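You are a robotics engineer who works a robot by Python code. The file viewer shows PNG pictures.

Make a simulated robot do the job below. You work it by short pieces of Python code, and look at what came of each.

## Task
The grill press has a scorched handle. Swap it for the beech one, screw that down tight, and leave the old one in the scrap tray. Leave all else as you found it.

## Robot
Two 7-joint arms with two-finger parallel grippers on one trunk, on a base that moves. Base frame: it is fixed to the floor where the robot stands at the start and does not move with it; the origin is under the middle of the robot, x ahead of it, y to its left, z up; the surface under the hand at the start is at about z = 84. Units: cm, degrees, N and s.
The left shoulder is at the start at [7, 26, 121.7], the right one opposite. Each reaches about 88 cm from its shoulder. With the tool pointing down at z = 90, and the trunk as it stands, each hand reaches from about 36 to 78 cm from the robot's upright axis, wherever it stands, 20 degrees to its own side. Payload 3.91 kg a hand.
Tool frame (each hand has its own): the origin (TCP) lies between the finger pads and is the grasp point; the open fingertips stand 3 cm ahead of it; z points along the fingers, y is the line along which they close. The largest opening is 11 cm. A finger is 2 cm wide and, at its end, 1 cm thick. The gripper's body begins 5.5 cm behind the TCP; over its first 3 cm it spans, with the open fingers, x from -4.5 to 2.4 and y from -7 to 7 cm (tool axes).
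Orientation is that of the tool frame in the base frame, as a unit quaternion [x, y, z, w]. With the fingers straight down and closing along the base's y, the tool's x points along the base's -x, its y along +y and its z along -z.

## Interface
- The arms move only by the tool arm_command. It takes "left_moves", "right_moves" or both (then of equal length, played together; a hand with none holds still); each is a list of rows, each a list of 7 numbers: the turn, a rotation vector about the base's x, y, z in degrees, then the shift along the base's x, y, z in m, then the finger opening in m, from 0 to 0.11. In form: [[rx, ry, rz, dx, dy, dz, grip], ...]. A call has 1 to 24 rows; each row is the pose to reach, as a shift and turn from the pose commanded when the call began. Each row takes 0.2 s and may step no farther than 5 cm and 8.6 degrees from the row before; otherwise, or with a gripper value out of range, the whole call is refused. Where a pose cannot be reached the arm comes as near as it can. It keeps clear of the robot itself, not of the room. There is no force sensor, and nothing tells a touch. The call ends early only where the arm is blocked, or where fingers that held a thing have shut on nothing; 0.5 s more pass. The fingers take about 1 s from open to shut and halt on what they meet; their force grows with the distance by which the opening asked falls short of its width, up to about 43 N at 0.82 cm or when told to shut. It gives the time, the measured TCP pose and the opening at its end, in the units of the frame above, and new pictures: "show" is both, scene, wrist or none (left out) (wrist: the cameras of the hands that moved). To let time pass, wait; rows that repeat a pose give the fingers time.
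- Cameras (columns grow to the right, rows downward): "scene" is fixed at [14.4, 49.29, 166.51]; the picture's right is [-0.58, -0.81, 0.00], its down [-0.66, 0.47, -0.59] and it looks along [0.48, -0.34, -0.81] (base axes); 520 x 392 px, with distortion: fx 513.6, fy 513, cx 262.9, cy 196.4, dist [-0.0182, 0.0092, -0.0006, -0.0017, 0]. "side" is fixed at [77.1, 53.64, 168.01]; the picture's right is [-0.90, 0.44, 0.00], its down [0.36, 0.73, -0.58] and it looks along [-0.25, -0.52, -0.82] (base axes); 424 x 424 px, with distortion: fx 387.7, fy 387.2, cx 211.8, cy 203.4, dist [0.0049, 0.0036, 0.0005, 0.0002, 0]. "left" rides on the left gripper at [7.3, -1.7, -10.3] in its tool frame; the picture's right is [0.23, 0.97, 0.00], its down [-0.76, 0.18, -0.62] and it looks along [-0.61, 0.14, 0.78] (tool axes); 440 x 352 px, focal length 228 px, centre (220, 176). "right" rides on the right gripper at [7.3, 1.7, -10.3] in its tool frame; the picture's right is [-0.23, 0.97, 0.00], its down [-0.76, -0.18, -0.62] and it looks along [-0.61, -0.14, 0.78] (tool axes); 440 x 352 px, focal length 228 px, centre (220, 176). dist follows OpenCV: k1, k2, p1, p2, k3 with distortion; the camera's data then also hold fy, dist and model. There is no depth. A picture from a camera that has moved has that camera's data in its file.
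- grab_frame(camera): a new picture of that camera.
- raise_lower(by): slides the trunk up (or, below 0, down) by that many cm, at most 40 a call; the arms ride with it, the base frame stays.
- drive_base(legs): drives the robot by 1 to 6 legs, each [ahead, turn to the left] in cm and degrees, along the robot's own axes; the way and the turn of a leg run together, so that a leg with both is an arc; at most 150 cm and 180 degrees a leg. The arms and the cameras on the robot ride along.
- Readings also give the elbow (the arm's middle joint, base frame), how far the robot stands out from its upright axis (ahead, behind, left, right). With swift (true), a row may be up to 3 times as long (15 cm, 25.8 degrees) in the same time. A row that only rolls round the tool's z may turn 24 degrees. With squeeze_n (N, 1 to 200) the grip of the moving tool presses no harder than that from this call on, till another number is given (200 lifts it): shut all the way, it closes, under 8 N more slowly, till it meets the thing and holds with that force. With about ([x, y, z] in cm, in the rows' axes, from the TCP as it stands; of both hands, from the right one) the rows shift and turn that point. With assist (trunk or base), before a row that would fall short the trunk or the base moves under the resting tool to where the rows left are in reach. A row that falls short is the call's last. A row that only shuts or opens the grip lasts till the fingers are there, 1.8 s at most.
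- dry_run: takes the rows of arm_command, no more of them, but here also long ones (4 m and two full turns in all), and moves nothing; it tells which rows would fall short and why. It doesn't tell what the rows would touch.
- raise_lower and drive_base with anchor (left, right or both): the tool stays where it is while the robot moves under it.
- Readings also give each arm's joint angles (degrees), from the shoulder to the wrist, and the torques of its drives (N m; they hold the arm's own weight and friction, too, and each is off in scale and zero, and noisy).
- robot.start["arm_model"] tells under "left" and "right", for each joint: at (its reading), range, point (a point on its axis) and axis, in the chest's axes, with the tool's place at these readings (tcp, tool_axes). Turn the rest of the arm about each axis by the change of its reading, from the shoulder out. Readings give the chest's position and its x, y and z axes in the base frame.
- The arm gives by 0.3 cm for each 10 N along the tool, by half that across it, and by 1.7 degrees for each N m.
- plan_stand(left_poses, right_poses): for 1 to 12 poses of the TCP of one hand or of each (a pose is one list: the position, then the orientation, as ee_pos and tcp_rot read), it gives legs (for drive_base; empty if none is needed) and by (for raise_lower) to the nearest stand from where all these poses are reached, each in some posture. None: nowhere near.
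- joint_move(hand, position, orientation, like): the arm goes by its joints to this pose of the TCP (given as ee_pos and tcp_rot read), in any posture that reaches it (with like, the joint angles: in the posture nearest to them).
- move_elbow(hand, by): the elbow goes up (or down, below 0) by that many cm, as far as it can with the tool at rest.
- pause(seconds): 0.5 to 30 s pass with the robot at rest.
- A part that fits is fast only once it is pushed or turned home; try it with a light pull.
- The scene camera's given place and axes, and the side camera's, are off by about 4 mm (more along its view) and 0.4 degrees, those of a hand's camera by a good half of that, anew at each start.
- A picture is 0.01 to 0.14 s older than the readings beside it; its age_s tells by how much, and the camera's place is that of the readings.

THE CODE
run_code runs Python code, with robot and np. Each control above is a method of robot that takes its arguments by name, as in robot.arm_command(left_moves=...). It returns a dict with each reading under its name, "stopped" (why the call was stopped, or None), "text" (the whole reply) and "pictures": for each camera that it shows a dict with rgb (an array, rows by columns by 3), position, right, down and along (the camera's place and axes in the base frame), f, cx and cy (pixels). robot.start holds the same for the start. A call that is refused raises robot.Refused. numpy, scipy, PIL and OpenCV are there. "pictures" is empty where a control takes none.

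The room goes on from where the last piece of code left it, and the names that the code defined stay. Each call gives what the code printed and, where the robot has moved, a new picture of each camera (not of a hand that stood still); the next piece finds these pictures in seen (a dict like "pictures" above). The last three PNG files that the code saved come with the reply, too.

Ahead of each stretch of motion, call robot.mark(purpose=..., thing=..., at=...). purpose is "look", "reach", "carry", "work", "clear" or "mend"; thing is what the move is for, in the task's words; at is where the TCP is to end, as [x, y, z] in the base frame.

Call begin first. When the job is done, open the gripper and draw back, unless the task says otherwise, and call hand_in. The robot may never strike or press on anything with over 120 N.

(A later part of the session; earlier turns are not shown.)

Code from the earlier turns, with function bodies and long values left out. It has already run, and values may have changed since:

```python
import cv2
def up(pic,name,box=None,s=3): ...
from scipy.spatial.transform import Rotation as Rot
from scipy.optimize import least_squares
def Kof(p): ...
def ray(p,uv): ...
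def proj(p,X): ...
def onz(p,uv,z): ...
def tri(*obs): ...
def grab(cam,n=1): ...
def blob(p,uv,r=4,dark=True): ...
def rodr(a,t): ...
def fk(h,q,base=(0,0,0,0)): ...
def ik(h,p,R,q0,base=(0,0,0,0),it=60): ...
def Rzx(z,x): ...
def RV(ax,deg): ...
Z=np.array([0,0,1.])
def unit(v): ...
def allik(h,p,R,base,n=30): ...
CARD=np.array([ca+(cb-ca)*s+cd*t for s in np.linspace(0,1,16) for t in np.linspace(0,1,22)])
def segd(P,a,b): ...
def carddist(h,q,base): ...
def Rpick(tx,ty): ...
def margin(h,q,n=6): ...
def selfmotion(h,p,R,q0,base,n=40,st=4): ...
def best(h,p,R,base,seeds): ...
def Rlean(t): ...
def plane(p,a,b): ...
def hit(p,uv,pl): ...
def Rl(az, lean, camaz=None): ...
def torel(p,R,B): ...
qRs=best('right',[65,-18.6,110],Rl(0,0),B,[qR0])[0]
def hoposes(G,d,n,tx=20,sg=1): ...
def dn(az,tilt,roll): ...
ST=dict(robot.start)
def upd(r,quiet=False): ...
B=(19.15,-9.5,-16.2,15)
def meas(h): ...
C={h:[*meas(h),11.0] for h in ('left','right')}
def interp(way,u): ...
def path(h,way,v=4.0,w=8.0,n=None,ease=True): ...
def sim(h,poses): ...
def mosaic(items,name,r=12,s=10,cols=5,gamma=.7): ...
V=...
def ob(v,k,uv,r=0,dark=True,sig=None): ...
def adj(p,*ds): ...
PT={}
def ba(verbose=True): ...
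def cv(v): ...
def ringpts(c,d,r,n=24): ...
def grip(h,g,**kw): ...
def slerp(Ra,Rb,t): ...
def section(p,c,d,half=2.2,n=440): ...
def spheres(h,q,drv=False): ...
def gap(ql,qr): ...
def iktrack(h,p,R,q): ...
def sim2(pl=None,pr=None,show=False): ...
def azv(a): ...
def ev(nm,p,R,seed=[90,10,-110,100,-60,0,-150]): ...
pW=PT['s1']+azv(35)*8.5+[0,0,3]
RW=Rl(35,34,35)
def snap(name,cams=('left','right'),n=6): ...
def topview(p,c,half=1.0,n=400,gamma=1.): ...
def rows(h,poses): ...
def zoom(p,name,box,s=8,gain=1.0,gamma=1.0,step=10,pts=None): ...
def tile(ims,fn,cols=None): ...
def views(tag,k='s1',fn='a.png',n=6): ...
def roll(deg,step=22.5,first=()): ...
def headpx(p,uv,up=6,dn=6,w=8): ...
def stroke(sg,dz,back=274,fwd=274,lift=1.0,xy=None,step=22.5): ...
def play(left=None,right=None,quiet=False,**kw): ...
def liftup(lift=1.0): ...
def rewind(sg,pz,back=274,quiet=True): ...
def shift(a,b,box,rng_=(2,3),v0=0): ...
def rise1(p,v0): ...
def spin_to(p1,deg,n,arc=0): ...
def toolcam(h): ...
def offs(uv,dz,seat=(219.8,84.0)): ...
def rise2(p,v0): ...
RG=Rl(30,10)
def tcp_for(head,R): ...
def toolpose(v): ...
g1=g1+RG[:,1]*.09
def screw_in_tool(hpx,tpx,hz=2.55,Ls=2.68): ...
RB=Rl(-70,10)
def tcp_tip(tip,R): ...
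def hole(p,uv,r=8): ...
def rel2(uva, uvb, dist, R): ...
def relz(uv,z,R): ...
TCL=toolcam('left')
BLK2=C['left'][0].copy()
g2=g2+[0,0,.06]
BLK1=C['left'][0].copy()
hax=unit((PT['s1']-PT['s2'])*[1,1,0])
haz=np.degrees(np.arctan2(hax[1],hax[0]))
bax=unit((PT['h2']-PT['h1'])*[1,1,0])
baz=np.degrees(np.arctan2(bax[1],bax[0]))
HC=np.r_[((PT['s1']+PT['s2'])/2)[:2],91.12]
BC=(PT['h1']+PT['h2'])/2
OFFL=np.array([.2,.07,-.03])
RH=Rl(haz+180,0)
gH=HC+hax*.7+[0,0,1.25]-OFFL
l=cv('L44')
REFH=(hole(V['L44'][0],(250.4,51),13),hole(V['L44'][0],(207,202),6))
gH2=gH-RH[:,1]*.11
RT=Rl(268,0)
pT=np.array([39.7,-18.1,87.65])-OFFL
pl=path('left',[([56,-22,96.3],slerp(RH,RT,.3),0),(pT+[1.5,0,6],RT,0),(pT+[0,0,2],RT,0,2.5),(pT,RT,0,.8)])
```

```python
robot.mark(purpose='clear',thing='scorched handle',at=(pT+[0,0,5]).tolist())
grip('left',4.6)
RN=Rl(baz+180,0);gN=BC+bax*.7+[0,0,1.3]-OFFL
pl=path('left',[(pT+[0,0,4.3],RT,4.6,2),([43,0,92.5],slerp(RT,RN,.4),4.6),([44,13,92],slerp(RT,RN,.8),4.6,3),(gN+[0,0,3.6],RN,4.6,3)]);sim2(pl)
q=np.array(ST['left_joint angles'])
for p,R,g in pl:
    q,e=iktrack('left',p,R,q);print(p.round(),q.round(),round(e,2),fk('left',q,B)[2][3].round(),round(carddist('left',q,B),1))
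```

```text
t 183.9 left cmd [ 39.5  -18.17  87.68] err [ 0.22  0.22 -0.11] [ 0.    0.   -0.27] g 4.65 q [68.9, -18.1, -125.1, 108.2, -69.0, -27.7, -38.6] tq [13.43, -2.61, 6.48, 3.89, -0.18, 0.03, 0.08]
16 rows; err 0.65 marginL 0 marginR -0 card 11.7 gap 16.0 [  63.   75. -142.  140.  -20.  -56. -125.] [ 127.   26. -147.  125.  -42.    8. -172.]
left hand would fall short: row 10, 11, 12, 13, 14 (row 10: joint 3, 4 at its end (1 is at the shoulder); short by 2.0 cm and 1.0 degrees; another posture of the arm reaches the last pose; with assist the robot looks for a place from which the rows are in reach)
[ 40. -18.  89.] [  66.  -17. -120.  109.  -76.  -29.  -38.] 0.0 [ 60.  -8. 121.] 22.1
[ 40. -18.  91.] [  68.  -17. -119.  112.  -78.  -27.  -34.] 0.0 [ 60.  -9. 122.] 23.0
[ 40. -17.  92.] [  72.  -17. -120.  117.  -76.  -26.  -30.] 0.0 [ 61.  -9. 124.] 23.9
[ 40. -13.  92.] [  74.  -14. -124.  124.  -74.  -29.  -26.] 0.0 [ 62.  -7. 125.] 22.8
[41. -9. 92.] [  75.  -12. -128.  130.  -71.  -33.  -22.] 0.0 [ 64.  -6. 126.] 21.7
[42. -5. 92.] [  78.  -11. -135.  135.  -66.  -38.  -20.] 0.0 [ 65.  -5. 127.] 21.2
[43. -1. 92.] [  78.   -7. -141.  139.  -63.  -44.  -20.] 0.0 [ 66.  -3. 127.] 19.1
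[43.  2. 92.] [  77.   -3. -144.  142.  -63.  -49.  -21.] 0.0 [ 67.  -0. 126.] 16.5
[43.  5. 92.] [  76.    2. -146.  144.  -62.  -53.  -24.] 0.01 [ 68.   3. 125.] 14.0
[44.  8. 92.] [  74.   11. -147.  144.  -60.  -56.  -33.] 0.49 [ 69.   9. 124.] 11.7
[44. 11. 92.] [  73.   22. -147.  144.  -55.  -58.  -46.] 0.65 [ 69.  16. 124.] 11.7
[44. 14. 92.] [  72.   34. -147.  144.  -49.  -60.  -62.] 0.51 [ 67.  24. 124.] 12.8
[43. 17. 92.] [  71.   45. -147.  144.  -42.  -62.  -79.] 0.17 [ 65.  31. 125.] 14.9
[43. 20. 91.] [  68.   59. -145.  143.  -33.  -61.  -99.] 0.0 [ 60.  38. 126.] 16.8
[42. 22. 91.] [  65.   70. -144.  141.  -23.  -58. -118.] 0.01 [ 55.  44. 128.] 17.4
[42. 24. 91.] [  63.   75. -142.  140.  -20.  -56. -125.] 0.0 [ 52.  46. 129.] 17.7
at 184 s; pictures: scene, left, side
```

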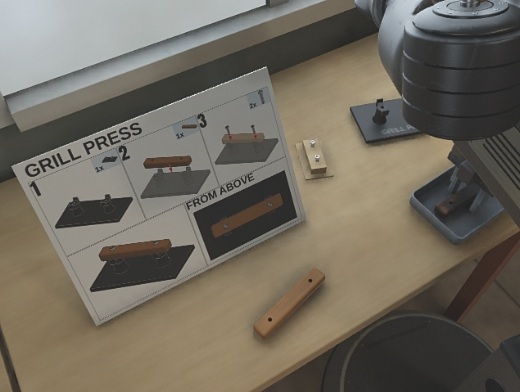

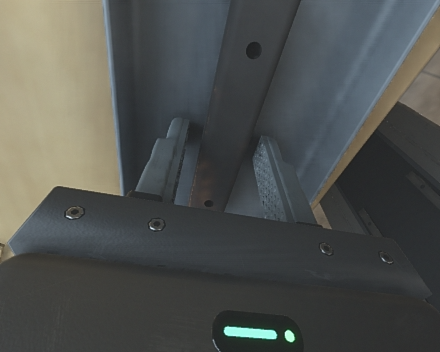

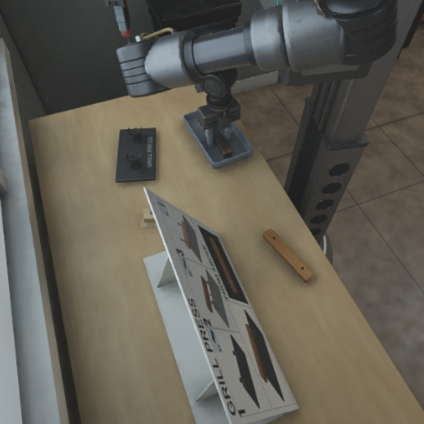

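```python
for xo,ln in [(46,12),(47,8)]:
    ly=lambda R,f=1:RV([0,1,0],ln*f)@R
    wayB=[(pT+[0,0,4.3],RT,4.6,2),([xo-1.5,-2,92],ly(slerp(RT,RN,.4),.7),4.6),([xo,7,91],ly(slerp(RT,RN,.6)),4.6,3),([xo-.7,16,91],ly(slerp(RT,RN,.85),.8),4.6,3),(gN+[0,0,3.1],RN,4.6,2.5)]
    pl=path('left',wayB);sim2(pl)
    q=np.array(ST['left_joint angles'])
    for p,R,g in pl:
        q,e=iktrack('left',p,R,q)
        if p[1]>0: print(p.round(),q.round(),round(e,2),fk('left',q,B)[2][3].round(),round(carddist('left',q,B),1))
```

```text
17 rows; err 0.01 marginL 4 marginR -0 card 12.0 gap 16.0 [  61.   74. -141.  139.  -19.  -56. -126.] [ 127.   26. -147.  125.  -42.    8. -172.]
every row is in reach
[45.  1. 92.] [  77.   16. -134.  135.  -54.  -33.  -51.] 0.0 [ 70.  11. 127.] 12.1
[46.  4. 91.] [  78.   21. -137.  135.  -49.  -34.  -58.] 0.0 [ 70.  15. 127.] 12.0
[46.  7. 91.] [  77.   30. -136.  135.  -50.  -33.  -65.] 0.0 [ 69.  21. 127.] 12.0
[46. 10. 91.] [  76.   35. -138.  137.  -49.  -36.  -70.] 0.0 [ 68.  24. 127.] 12.3
[46. 13. 91.] [  75.   42. -139.  138.  -48.  -39.  -76.] 0.0 [ 67.  29. 127.] 12.7
[45. 16. 91.] [  75.   49. -140.  138.  -46.  -40.  -83.] 0.0 [ 64.  33. 128.] 13.2
[44. 18. 91.] [  72.   55. -141.  140.  -43.  -46.  -89.] 0.01 [ 62.  36. 127.] 14.4
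[43. 21. 91.] [  70.   61. -143.  140.  -36.  -51. -100.] 0.0 [ 59.  40. 128.] 15.7
[42. 23. 91.] [  63.   71. -140.  140.  -28.  -55. -115.] 0.0 [ 54.  44. 128.] 16.9
[42. 24. 90.] [  61.   74. -141.  139.  -19.  -56. -126.] 0.01 [ 52.  45. 129.] 17.5
18 rows; err 0.01 marginL 4 marginR -0 card 11.7 gap 16.0 [  61.   74. -141.  139.  -19.  -56. -126.] [ 127.   26. -147.  125.  -42.    8. -172.]
every row is in reach
[46.  0. 92.] [  80.   10. -137.  135.  -53.  -36.  -46.] 0.0 [ 70.   8. 128.] 13.6
[46.  3. 91.] [  79.   16. -138.  136.  -52.  -37.  -52.] 0.0 [ 70.  12. 128.] 12.3
[47.  6. 91.] [  77.   24. -137.  136.  -52.  -37.  -59.] 0.0 [ 70.  17. 127.] 12.0
[47.  8. 91.] [  77.   31. -138.  137.  -51.  -39.  -65.] 0.0 [ 69.  21. 127.] 11.7
[47. 11. 91.] [  76.   37. -139.  138.  -49.  -41.  -70.] 0.0 [ 68.  26. 127.] 11.9
[46. 14. 91.] [  75.   44. -140.  139.  -47.  -43.  -77.] 0.0 [ 66.  30. 127.] 12.4
[46. 17. 91.] [  74.   51. -141.  139.  -45.  -45.  -84.] 0.0 [ 64.  34. 127.] 13.0
[45. 19. 91.] [  71.   57. -141.  140.  -42.  -50.  -92.] 0.01 [ 61.  37. 127.] 14.3
[43. 21. 91.] [  69.   63. -142.  140.  -35.  -53. -103.] 0.0 [ 58.  40. 128.] 15.6
[42. 23. 91.] [  64.   71. -142.  140.  -25.  -55. -117.] 0.0 [ 54.  44. 128.] 16.8
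[42. 24. 90.] [  61.   74. -141.  139.  -19.  -56. -126.] 0.01 [ 52.  45. 129.] 17.5
at 184 s; pictures: scene, side
```

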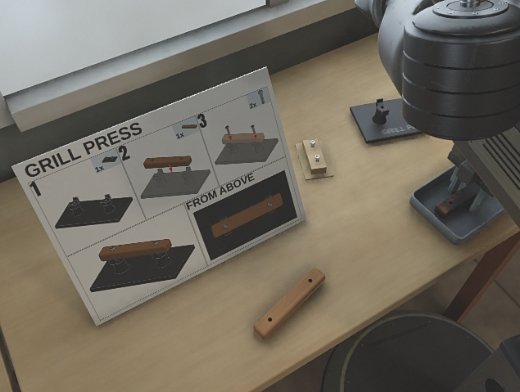

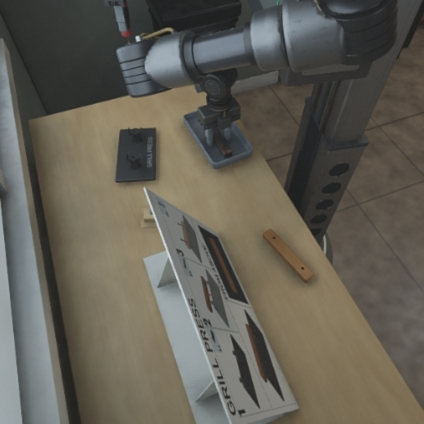

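```python
xo,ln=46,12
ly=lambda R,f=1:RV([0,1,0],ln*f)@R
wayB=[(pT+[0,0,4.3],RT,4.6,2),([xo-1.5,-2,92],ly(slerp(RT,RN,.4),.7),4.6),([xo,7,91],ly(slerp(RT,RN,.6)),4.6,3),([xo-.7,16,91],ly(slerp(RT,RN,.85),.8),4.6,3),(gN+[0,0,3.1],RN,4.6,2.5)]
pl=path('left',wayB)
def worst(pl):
    q=np.array(ST['left_joint angles']);w=[]
    for p,R,g in pl:
        q,e=iktrack('left',p,R,q);w.append(min(carddist('left',k,B) for k in selfmotion('left',p,R,q,B,10,5)))
    return np.round(w,1)
w=worst(pl);print(w);assert w.min()>8.5
robot.mark(purpose='reach',thing='beech handle',at=gN.tolist())
play(left=pl);print(carddist('left',ST['left_joint angles'],B),ST['chest position'])
snap('48',('left',));l=cv('L48');D48=grab('side',10);S48=grab('scene',10)
tile([zoom(V['L48'][0],None,(140,0,330,230),4,gamma=.8,pts=proj(l,[PT['h1'],PT['h2']])),zoom(D48,None,(105,115,170,190),12,gamma=.5)],'a.png')
```

```text
[20.1 21.9 21.1 17.1 12.1  8.9  8.5  8.   8.9 10.3 11.9 12.7 13.2 14.4
 15.7 16.9 17.5]
Traceback (most recent call last):
  File "code80", line 11, in <module>
    w=worst(pl);print(w);assert w.min()>8.5
                                ^^^^^^^^^^^
AssertionError
at 184 s; pictures: none, as the robot has not moved
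```

```python
def worst2(pl):
    q=np.array(ST['left_joint angles']);w=[]
    for p,R,g in pl:
        q,e=iktrack('left',p,R,q);c=[k for k in selfmotion('left',p,R,q,B,10,5) if k[4]>-78] or [q]
        w.append((min(carddist('left',k,B) for k in c),min(np.linalg.norm(CARD-fk('left',k,B)[2][3],axis=1).min() for k in c)))
    return np.round(w,1).T
w=worst2(pl);print(w);assert w[0].min()>7.5 and w[1].min()>10
robot.mark(purpose='reach',thing='beech handle',at=gN.tolist())
play(left=pl);print(carddist('left',ST['left_joint angles'],B),ST['chest position'])
snap('48',('left',));l=cv('L48');D48=grab('side',10);S48=grab('scene',10)
tile([zoom(V['L48'][0],None,(140,0,330,230),4,gamma=.8,pts=proj(l,[PT['h1'],PT['h2']])),zoom(D48,None,(105,115,170,190),12,gamma=.5)],'a.png')
```

```text
[[22.1 23.  23.5 19.7 14.6 11.1  9.7  9.1  9.3 10.5 11.9 12.7 13.2 14.4
  15.7 16.9 17.5]
 [22.1 23.  23.5 19.7 14.6 11.2 10.3  9.3  9.3 10.5 11.9 14.1 16.8 18.5
  20.4 24.1 26.2]]
Traceback (most recent call last):
  File "code81", line 8, in <module>
    w=worst2(pl);print(w);assert w[0].min()>7.5 and w[1].min()>10
                                 ^^^^^^^^^^^^^^^^^^^^^^^^^^^^^^^^
AssertionError
at 184 s; pictures: none, as the robot has not moved
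```

```python
B=(19.15,-9.5,-16.2,20.9)
sd=[85,20,-115,95,-55,5,60]
ev('s1',g1,RG,sd);ev('s2',g2,RG,sd);ev('wait',pW,RW,sd);ev('hdl',gH,RH,[86,-10,-112,83,-69,-1,-91]);ev('blk',BLK2,RB,[85,20,-125,95,-55,5,-50]);ev('beech',gN,RN,[60,70,-140,130,-20,-50,-120])
print([best('right',PT[k]+[0,0,15.5],Rl(0,0),B,[qRs])[0].round() for k in('s1','s2')])
B=(19.15,-9.5,-16.2,14.9)
```

```text
s1 [  76.    5. -115.   79.  -57.   -1.   31.] card 19.5 (13.0..24.4) gap -7.2 -0.9 [[222.0, 130.0], [266.0, 209.0]] 15
s2 [  68.   -8. -100.   62.  -69.   -7.   25.] card 22.2 (18.9..31.8) gap -7.6 -6.5 [[107.0, -80.0], [223.0, 129.0]] 13
wait [  73.   12. -116.   57.  -50.   35.   12.] card 14.2 (11.8..16.5) gap 4.8 13.6 [[207.0, 164.0], [239.0, 193.0]] 22
hdl [  72.   -5. -113.   71.  -64.  -11. -108.] card 22.1 (15.8..29.1) gap -6.8 -5.0 [[204.0, 206.0], [245.0, 53.0]] 16
blk [  73.   20. -123.   96.  -63.  -16.  -66.] card 8.9 (6.7..11.3) gap 2.5 10.8 [[-1703.0, 2554.0], [-470.0, 761.0]] 14
beech [ -33.   58.  -24.  122.  -45.  -53. -148.] card 16.0 (16.0..16.0) gap 34.6 39.5 [[272.0, 573.0], [199.0, 553.0]] 42
[array([  91.,   -8., -112.,   85.,  -68.,    3.,  -13.]), array([  98.,    4., -123.,  103.,  -57.,    1.,   -9.])]
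at 184 s; pictures: none, as the robot has not moved
```

```python
def trunk(by):
    global B
    r=upd(robot.raise_lower(by=by));B=B[:3]+(B[3]+by,)
    for h in C:
        C[h][0]=C[h][0]+[0,0,by];p,R=meas(h);print(h,(p-C[h][0]).round(2),np.degrees(Rot.from_matrix(R@C[h][1].T).as_rotvec()).round(2))
robot.mark(purpose='clear',thing='scorched handle',at=(pT+[0,0,5.5]).tolist())
trunk(5.5)
xo,ln=44,4
wayB=[([xo-1,-2,93],ly(slerp(RT,RN,.4),.7),4.6),([xo,8,92],ly(slerp(RT,RN,.6)),4.6,3.5),([xo-.7,17,91.3],ly(slerp(RT,RN,.85),.8),4.6,3.2),(gN+[0,0,3.1],RN,4.6,2.5)]
pl=path('left',wayB);sim2(pl)
w=worst2(pl);print(w)
```

```text
t 185.2 stopped: None
  left [39.71, -17.92, 93.04] [-0.694, 0.72, 0.001, -0.001] g 4.65 q [68.8, -18.1, -125.4, 108.0, -68.7, -27.7, -38.8] el [59.9, -9.05, 127.63]
  right [54.0, -47.03, 117.5] [0.245, 0.97, -0.002, -0.001] g 2.91 q [126.6, 26.2, -146.6, 124.9, -42.1, 7.9, -172.4] el [42.41, -59.17, 160.82]
  chest [19.11, -9.39, 142.16]
left [ 0.21  0.25 -0.14] [ 0.    0.16 -0.11]
right [ 0.   -0.03  0.  ] [-0.19  0.17 -0.35]
14 rows; err 0.01 marginL 9 marginR -0 card 12.2 gap 18.3 [  29.   73. -108.  130.  -20.  -53. -133.] [ 127.   26. -147.  125.  -42.    8. -172.]
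every row is in reach
[[22.  18.9 16.1 13.1 12.2 11.4 11.7 13.4 15.  15.5 16.  16.6 17.2 17.5]
 [22.  18.9 16.1 13.1 12.4 11.4 11.7 13.4 15.5 18.  19.9 22.  24.9 25.9]]
at 185 s; pictures: scene, right, left, side
```

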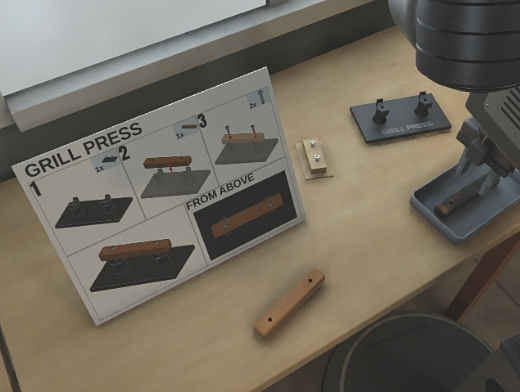

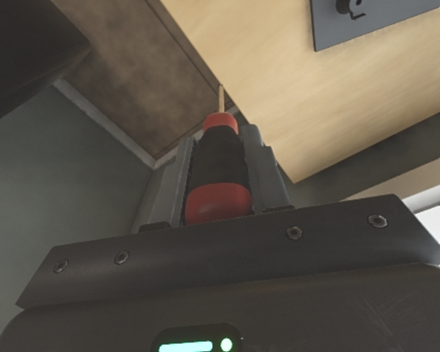

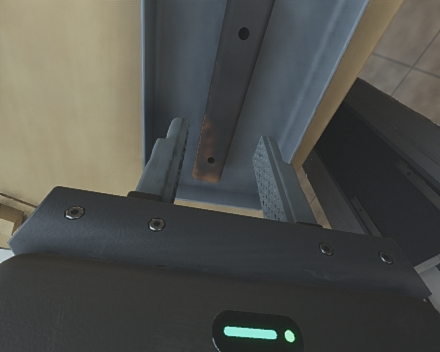

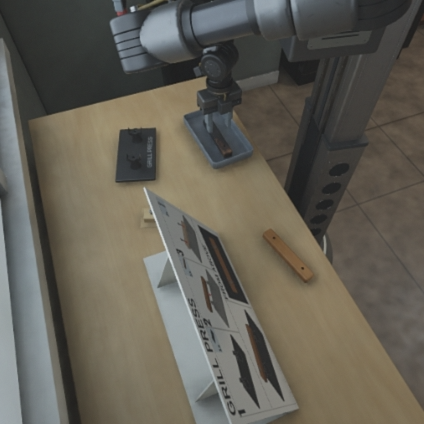

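```python
S47=grab('scene',10);R47=grab('right',10)
robot.mark(purpose='reach',thing='beech handle',at=gN.tolist())
play(left=pl);print(carddist('left',ST['left_joint angles'],B),ST['chest position'])
snap('48',('left',));l=cv('L48');D48=grab('side',10)
tile([zoom(V['L48'][0],None,(140,0,330,230),4,gamma=.8,pts=proj(l,[PT['h1'],PT['h2']])),zoom(S47,None,(345,80,455,150),9,gamma=.5)],'a.png')
```

```text
t 188.4 left cmd [41.63 23.91 90.43] err [ 0.06  0.3  -0.02] [ 0.03 -0.32  0.08] g 4.65 q [37.2, 72.5, -118.2, 129.6, -16.4, -52.7, -132.4] tq [2.41, 10.96, 1.79, 6.56, -0.08, 0.05, 0.1]
17.267007415293154 [19.0, -9.3, 142.27]
at 188 s; pictures: scene, left, side, a.png
```

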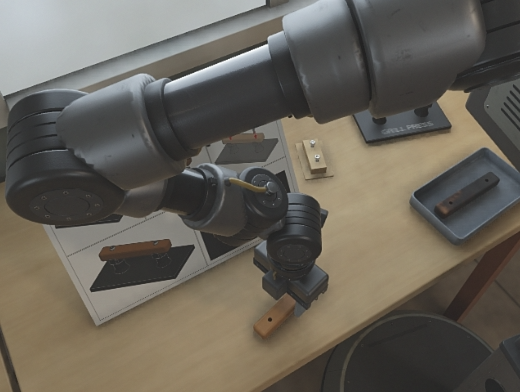

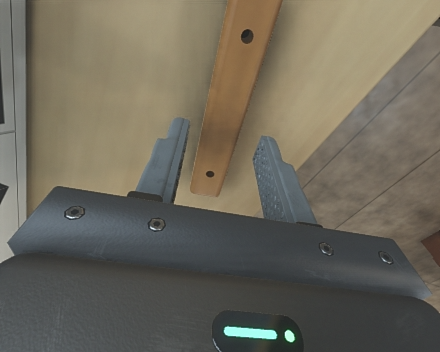

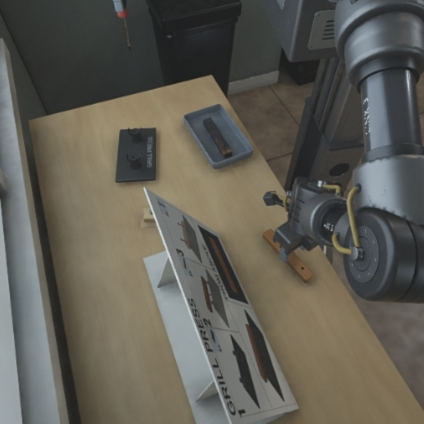

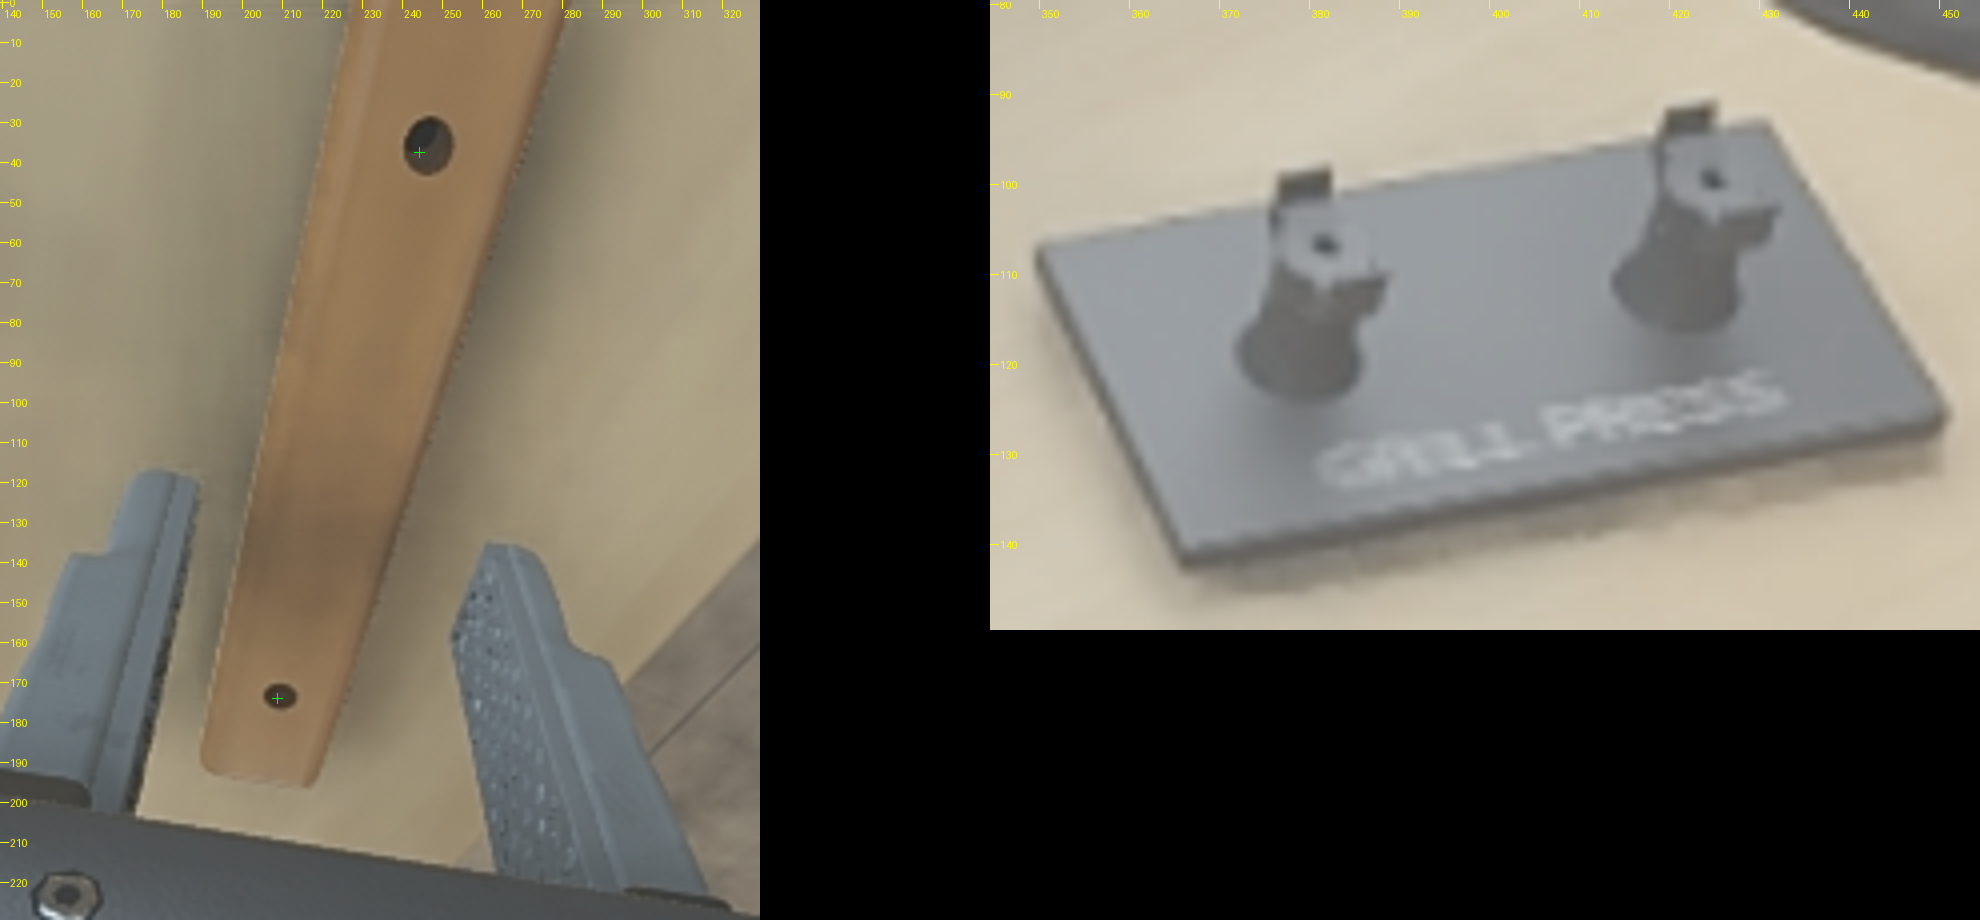

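```python
p=V['L48'][0];ua,ub=hole(p,(246.5,36),11),hole(p,(209.5,173.5),7);Rm=slerp(meas('left')[1],RN,.5)
a,b=rel2(ua,ub,10.0,Rm);az_=np.degrees(np.arctan2(*(b-a)[1::-1]));print(a,b,az_)
RN=Rl(az_+180,0);gN=C['left'][0]+(a+b)/2+unit(b-a)*.7+[0,0,1.32];print(gN)
assert np.linalg.norm(gN-C['left'][0]+[0,0,3.1])<.7
play(left=path('left',[(gN,RN,3.9)],v=1.3)+[(gN,RN,0)])
snap('49',('left',));p=V['L49'][0];ua,ub=hole(p,(253,51),13),hole(p,(209,202),6);print(ua,ub,rel2(ua,ub,10.0,np.diag([1,-1,-1.])))
```

```text
[ 1.106 -5.817 -4.38 ] [-0.578  4.041 -4.38 ] 99.68979384611536
[41.775 23.709 87.374]
t 190.4 left cmd [41.77 23.71 87.37] err [ 0.21  0.19 -0.03] [-0.15 -0.18 -0.2 ] g 2.74 q [34.8, 68.9, -117.7, 123.9, -13.2, -50.5, -134.3] tq [3.44, 11.51, 1.8, 6.03, -0.17, -0.05, 0.15]
[252.768  52.322] [208.603 202.552] (array([ 5.681,  0.01 , -1.316]), array([-4.319,  0.04 , -1.316]))
at 190 s; pictures: scene, left, side
```

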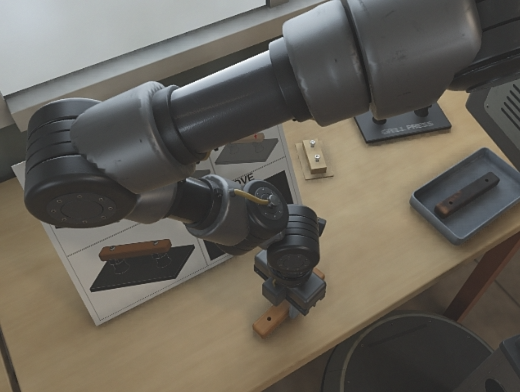

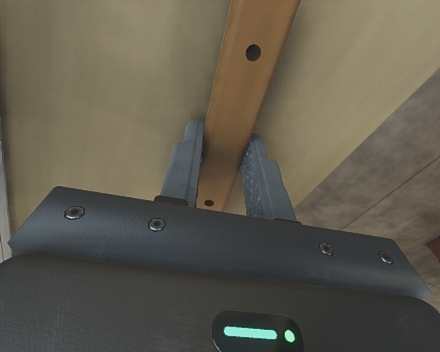

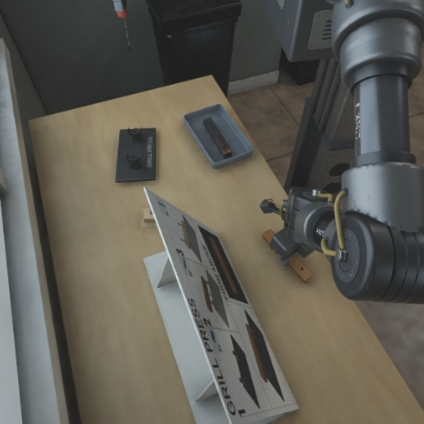

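```python
pre=gH2+RH[:,1]*4.5+[0,-.1,2.3]
pl=path('left',[(gN+[0,0,2.5],RN,0,1.3),([xo-.7,17,91.5],ly(slerp(RT,RN,.85),.8),0,3),([xo,8,92.3],ly(slerp(RT,RN,.5)),0,3.2),([48,-5,94],ly(slerp(RH,RN,.5),.5),0,3.6),(pre,RH,0,3.6)]);sim2(pl)
w=worst2(pl);print(w.min(1));assert w[1].min()>10
robot.mark(purpose='carry',thing='beech handle',at=gH2.tolist())
play(left=pl)
snap('50',('left',),n=12);l=cv('L50')
PO=[np.r_[PT[k][:2],88.9] for k in('s2','s1')]
zoom(V['L50'][0],'a.png',(110,0,330,230),5,gamma=.55,pts=proj(l,PO))
```

```text
18 rows; err 0.02 marginL 10 marginR -0 card 12.8 gap 14.2 [  77.   -5. -117.   87.  -63.  -12.  -94.] [ 127.   26. -147.  125.  -42.    8. -172.]
every row is in reach
[12.  12.4]
t 194.5 left cmd [ 59.18 -21.58  94.7 ] err [-0.03  0.28 -0.07] [-0.06  0.09 -0.04] g 2.74 q [74.9, -3.6, -114.1, 86.3, -66.0, -13.5, -95.5] tq [20.27, -0.63, 7.02, 2.78, -0.27, -0.13, 0.15]
at 194 s; pictures: scene, left, side, a.png
```

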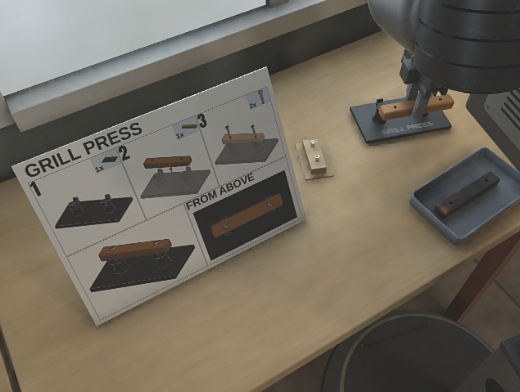

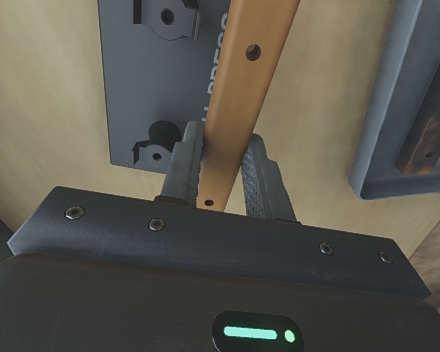

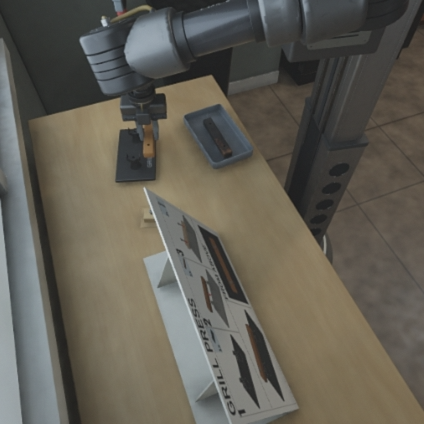

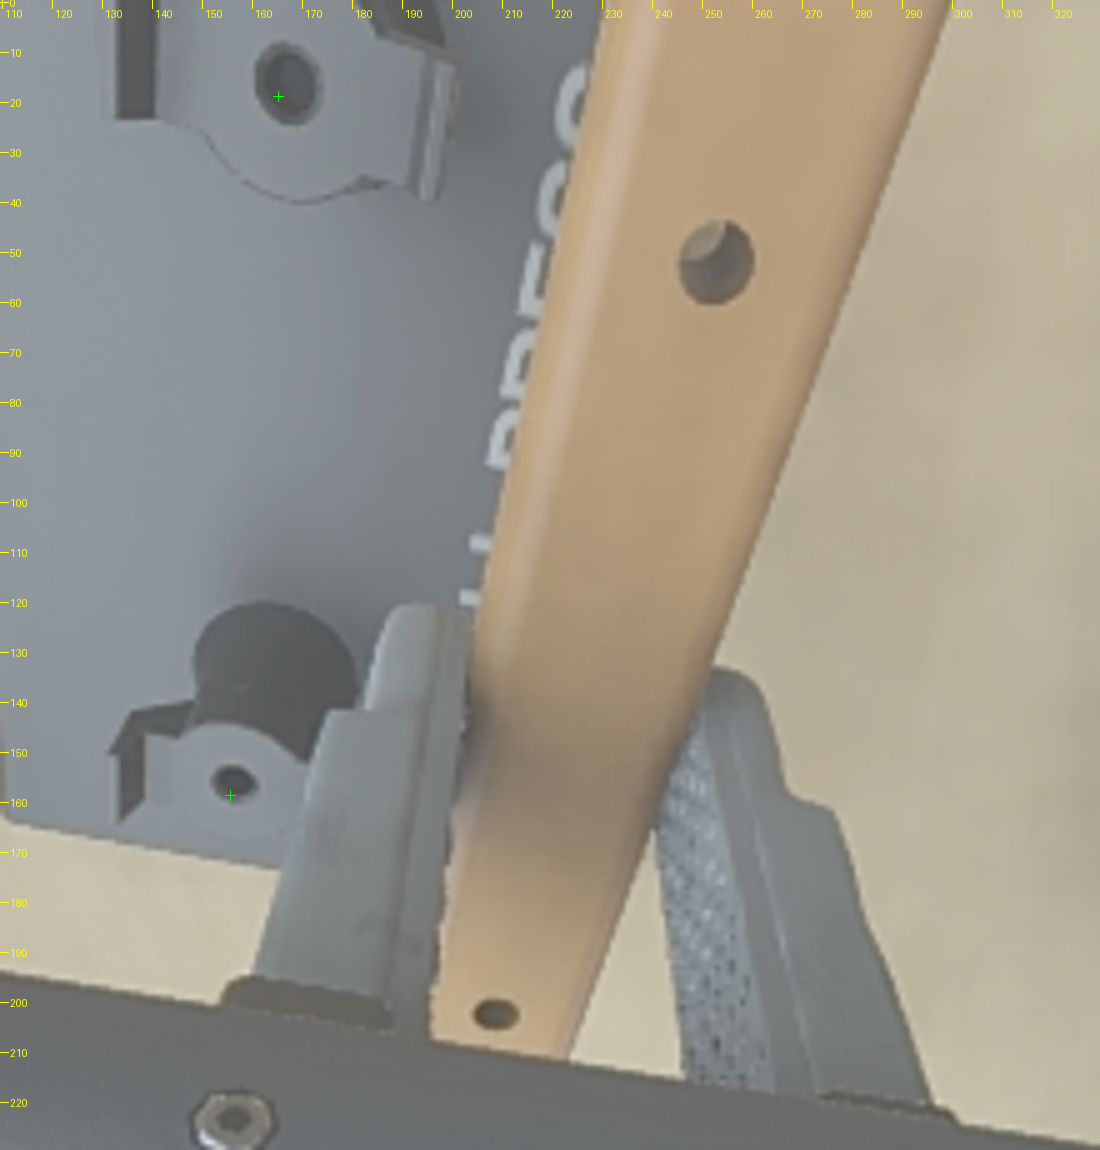

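```python
p=V['L50'][0];pa,pb=hole(p,(167.2,16.3),12),hole(p,(156.4,156.2),7);print(pa,pb)
pa,pb=np.array([167.3,16.3]),np.array([156.5,156.3])
Rm=slerp(meas('left')[1],RH,.5)
a,b=rel2(pa,pb,10.0,Rm);ha,hb=rel2((252.77,52.1),hole(p,(208.6,202.5),6),10.0,Rm)
print(a,b,ha,hb);dlt=(a+b-ha-hb)/2;dyaw=np.degrees(np.arctan2(*(b-a)[1::-1])-np.arctan2(*(hb-ha)[1::-1]));print(dlt,dyaw)
gF=C['left'][0]+dlt;RF=RV(Z,dyaw*.7)@RH;print(gF,gH2)
assert np.linalg.norm(gF-gH2)<.6
play(left=path('left',[(gF+[0,0,1.9],RF,0,1.8),(gF+[0,0,.4],RF,0,.6)]))
snap('51',('left',),n=12)
tile([zoom(V[v][0],None,(140,0,330,230),4,gamma=.6) for v in('L45','L51')],'a.png')
```

```text
[167.043  16.401] [156.352 156.16 ]
[ 2.21  -6.998 -5.752] [ 5.972  2.267 -5.752] [-2.114 -5.281 -1.327] [ 1.641  3.988 -1.327]
[ 4.327 -1.719 -4.425] -0.04864099927500382
[ 63.506 -23.304  90.275] [ 63.355 -23.162  92.4  ]
Traceback (most recent call last):
  File "code87", line 8, in <module>
    assert np.linalg.norm(gF-gH2)<.6
           ^^^^^^^^^^^^^^^^^^^^^^^^^
AssertionError
at 194 s; pictures: none, as the robot has not moved
```

```python
gF=gF+[0,0,2.2];assert np.linalg.norm(gF-gH2)<.6
play(left=path('left',[(gF+[0,0,1.9],RF,0,1.8),(gF+[0,0,.35],RF,0,.6)]))
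snap('51',('left',),n=12)
tile([zoom(V[v][0],None,(140,0,330,230),4,gamma=.6) for v in('L45','L51')],'a.png')
```

```text
t 196.1 left cmd [ 63.51 -23.3   92.83] err [0.17 0.17 0.16] [-0.35 -0.1   0.16] g 2.74 q [74.2, -5.8, -115.7, 72.2, -62.3, -7.9, -105.9] tq [19.58, -1.0, 5.93, 1.69, 0.11, -0.26, -0.01]
at 196 s; pictures: scene, left, side, a.png
```

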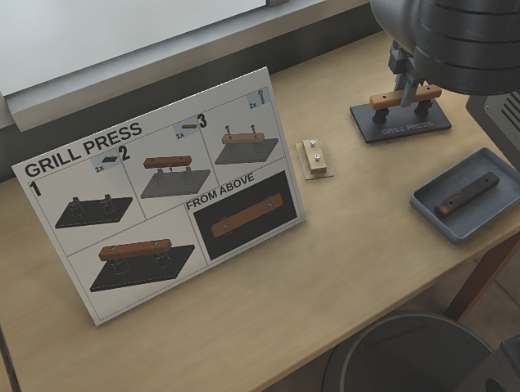

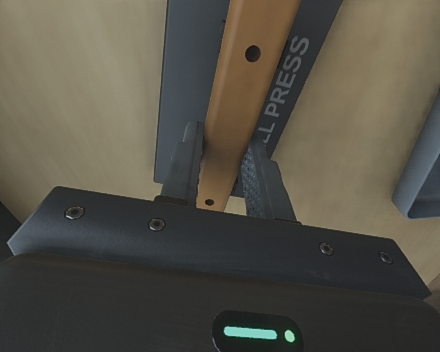

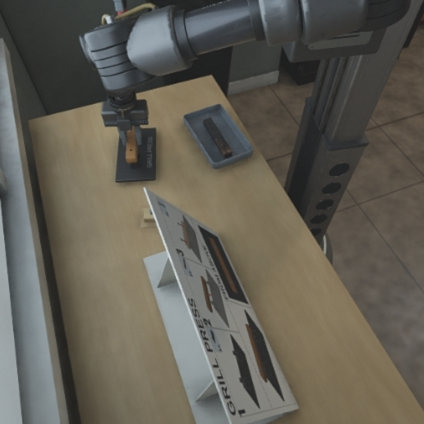

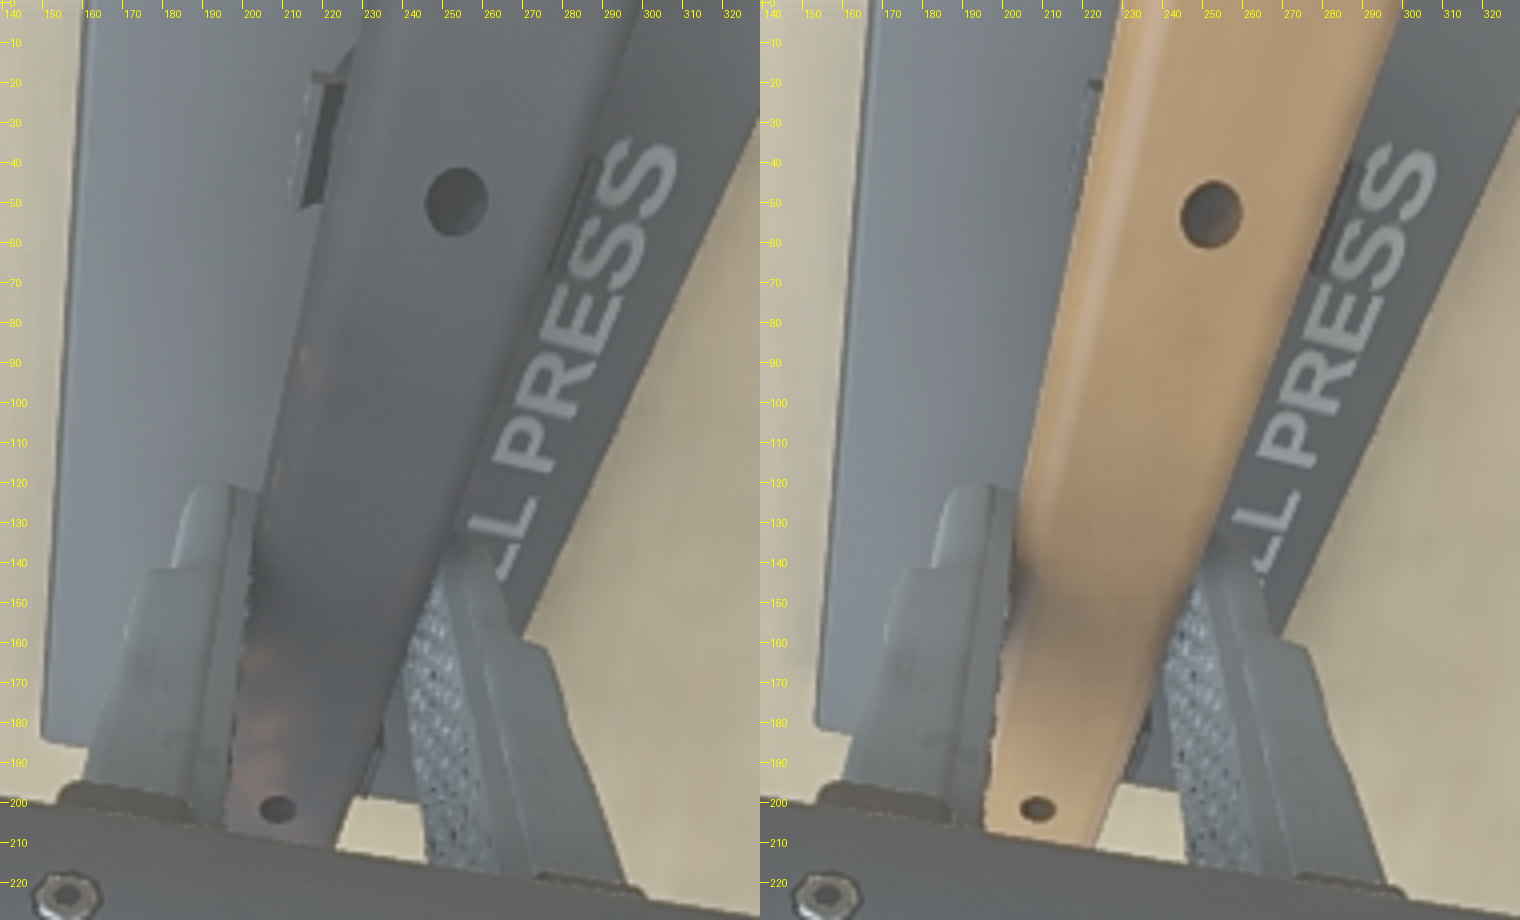

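```python
from scipy.ndimage import map_coordinates,gaussian_filter
def polymask(polys,shape=(352,440)):
    m=np.zeros(shape,np.uint8)
    for q in polys: cv2.fillPoly(m,[np.array(q,np.int32)],1)
    return m>0
def gray(p,s=.8): 
    g=np.log(p['rgb'].astype(float).mean(2)+10);return gaussian_filter(g,s)-gaussian_filter(g,3)
def backz(cam,uv,z):
    d=np.outer((uv[:,0]-cam['cx'])/cam['f'],cam['right'])+np.outer((uv[:,1]-cam['cy'])/cam['f'],cam['down'])+cam['along'];return cam['position']+d*((z-cam['position'][2])/d[:,2])[:,None]
def align(ref,new,mask,zt,x0,rp=.3):
    # pose (t, rotvec deg) of the new tool frame in the reference tool frame; plane z=zt in the reference tool frame
    yy,xx=np.nonzero(mask);P=backz(TCL,np.c_[xx,yy].astype(float),zt);x=np.array(x0,float)
    for s in (2,.9):
        A=gray(ref,s)[yy,xx];G=gray(new,s)
        def f(x):
            uv=proj(TCL,(P-x[:3])@Rot.from_rotvec(np.radians(x[3:])).as_matrix());return np.r_[(map_coordinates(G,[uv[:,1],uv[:,0]],order=1,mode='nearest')-A)/.05,(x[3:]-np.array(x0[3:]))/rp]
        r=least_squares(f,x,loss='soft_l1',diff_step=None,x_scale=[.1]*6);x=r.x
    return x,np.sqrt(np.mean(r.fun**2))
M45=polymask([[(154,5),(168,5),(160,165),(156,188),(145,188)],[(297,30),(325,30),(330,35),(281,148),(272,140),(256,126),(278,76),(288,55)],[(234,194),(241,194),(241,203),(232,203)]])
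def holes_tool(ua,ub):
    F=np.diag([1,-1,-1.]);a,b=rel2(ua,ub,10.0,F);return F@a,F@b
p45=V['L45'][0];h45=holes_tool(hole(p45,(253.5,50),13),hole(p45,(208.6,202),6));print(h45)
x,e=align(p45,V['L44'][0],M45,7.45,[0,.1,0,0,0,0]);print('44',x,e)
h44=[x[:3]+Rot.from_rotvec(np.radians(x[3:])).apply(h) for h in holes_tool(*REFH)];print(h44)
def where(p,x0):
    x,e=align(p45,p,M45,7.45,x0);hs=holes_tool(hole(p,(252.6,52.5),13),hole(p,(208.6,202),6));h=[x[:3]+Rot.from_rotvec(np.radians(x[3:])).apply(k) for k in hs];print('pose',x,round(e,2),'in hand',hs,'\n off',h[0]-h44[0],h[1]-h44[1]);return (h[0]-h44[0]+h[1]-h44[1])/2,h
off,h=where(V['L51'][0],[0,-.2,-.4,0,0,0])
# posts as seen from beside, in the same reference frame
M50=polymask([[(154,5),(168,5),(160,165),(156,188),(145,188)],[(293,30),(301,30),(272,115),(262,113),(278,76),(288,55)],[(234,194),(241,194),(241,203),(232,203)]][:2])
x,e=align(p45,V['L50'][0],M50,7.45,[0,4.6,-2.2,0,0,0]);print('50',x,e,[x[:3]+Rot.from_rotvec(np.radians(x[3:])).apply(k) for k in holes_tool(pa,pb)])
```

```text
(array([ 5.783, -0.009,  1.281]), array([-4.217, -0.03 ,  1.281]))
44 [ 0.025  0.183 -0.037  0.211  0.013  0.019] 0.4497983630880543
[array([5.731, 0.045, 1.281]), array([-4.269,  0.027,  1.283])]
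pose [ 0.076 -0.239 -0.657  0.052  0.182 -0.222] 0.29 in hand (array([5.616, 0.009, 1.455]), array([-4.384, -0.   ,  1.455])) 
 off [-0.035 -0.298 -0.501] [-0.035 -0.251 -0.471]
50 [ 0.004  4.791 -2.386  0.105  0.448  0.212] 0.8818502652388768 [array([5.731, 0.139, 3.305]), array([-4.268,  0.066,  3.383])]
at 196 s; pictures: none, as the robot has not moved
```

```python
c0=C['left'][0].copy();c1_=c0+RF@[.03,.29,0]
play(left=[(c0+RF@[.02,.17,0]+[0,0,.1],RF,0),(c1_+[0,0,.05],RF,0),(c1_-[0,0,.2],RF,0)])
snap('52',('left',),n=12);off,h=where(V['L52'][0],[0,0,-.3,0,0,0])
tile([zoom(V[v][0],None,(140,0,330,230),4,gamma=.6) for v in('L45','L52')],'a.png')
```

```text
t 197.0 left cmd [ 63.23 -23.22  92.63] err [ 0.09  0.08 -0.01] [ 0.09  0.06 -0.  ] g 2.74 q [73.8, -5.9, -116.0, 72.5, -62.4, -8.4, -105.6] tq [21.16, -1.69, 6.93, 2.4, -0.21, 0.09, 0.15]
pose [ 0.043  0.069 -0.209 -0.081 -0.18  -0.029] 0.38 in hand (array([5.582, 0.018, 1.51 ]), array([-4.418,  0.011,  1.51 ])) 
 off [-0.11   0.041  0.038] [-0.11   0.058  0.005]
at 197 s; pictures: scene, left, side, a.png
```

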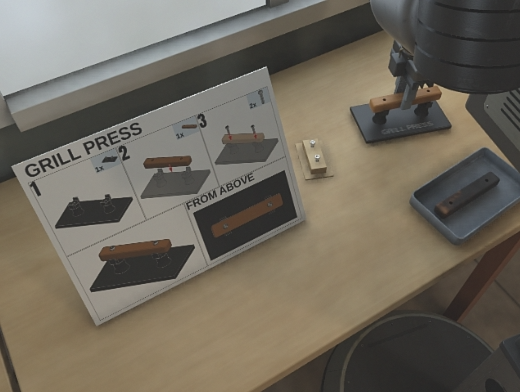

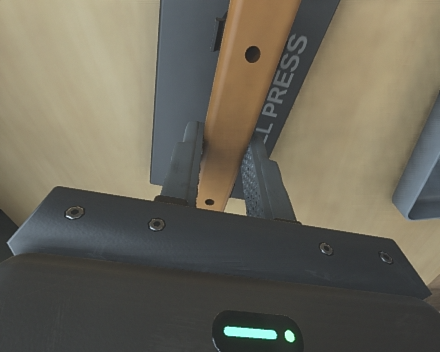

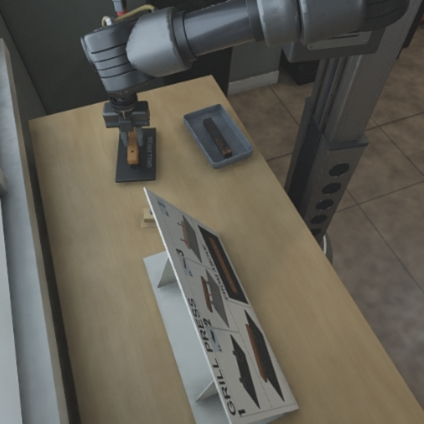

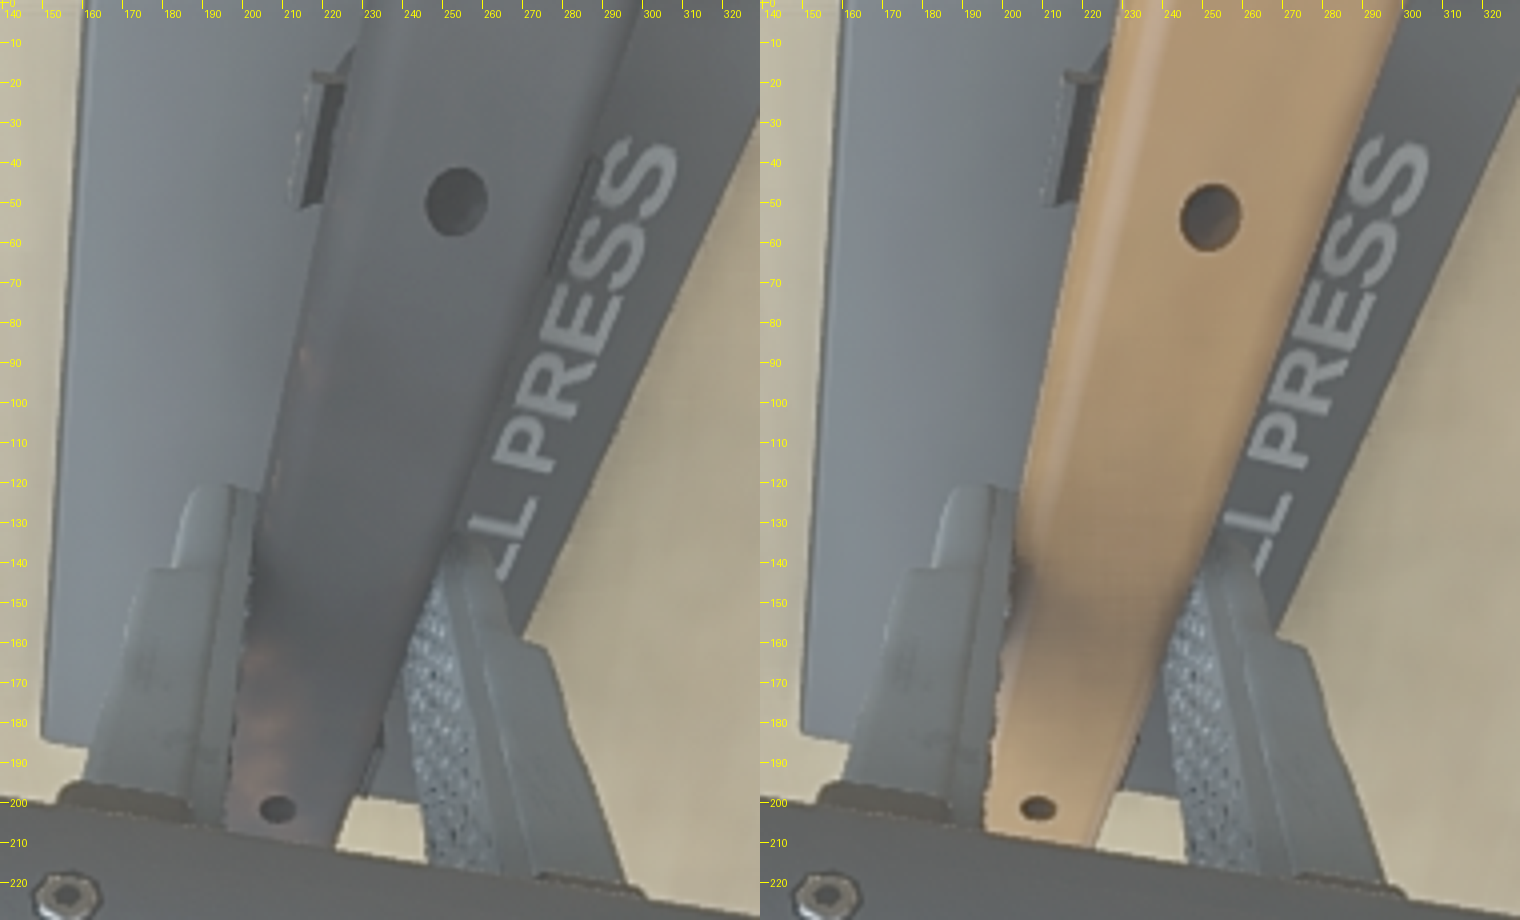

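```python
c2_=C['left'][0]+RF@[.04,-.04,0]
play(left=[(c2_-[0,0,.08],RF,0),(c2_-[0,0,.25],RF,0),(c2_-[0,0,.42],RF,0)])
snap('53',('left',),n=12);off,h=where(V['L53'][0],[0,0,0,0,0,0])
tile([zoom(V[v][0],None,(205,10,305,90),8,gamma=.5) for v in('L45','L53')],'a.png')
```

```text
t 197.8 left cmd [ 63.25 -23.28  92.21] err [0.19 0.15 0.12] [ 0.38 -0.16 -0.  ] g 2.74 q [73.6, -6.4, -116.2, 71.6, -62.4, -8.2, -105.9] tq [18.17, -0.69, 5.82, 2.02, 0.07, -0.02, 0.11]
pose [ 0.095  0.065  0.015 -0.053 -0.484 -0.026] 0.3 in hand (array([ 5.655, -0.011,  1.334]), array([-4.345, -0.016,  1.334])) 
 off [0.008 0.008 0.117] [0.009 0.025 0.03 ]
at 198 s; pictures: scene, side, a.png
```

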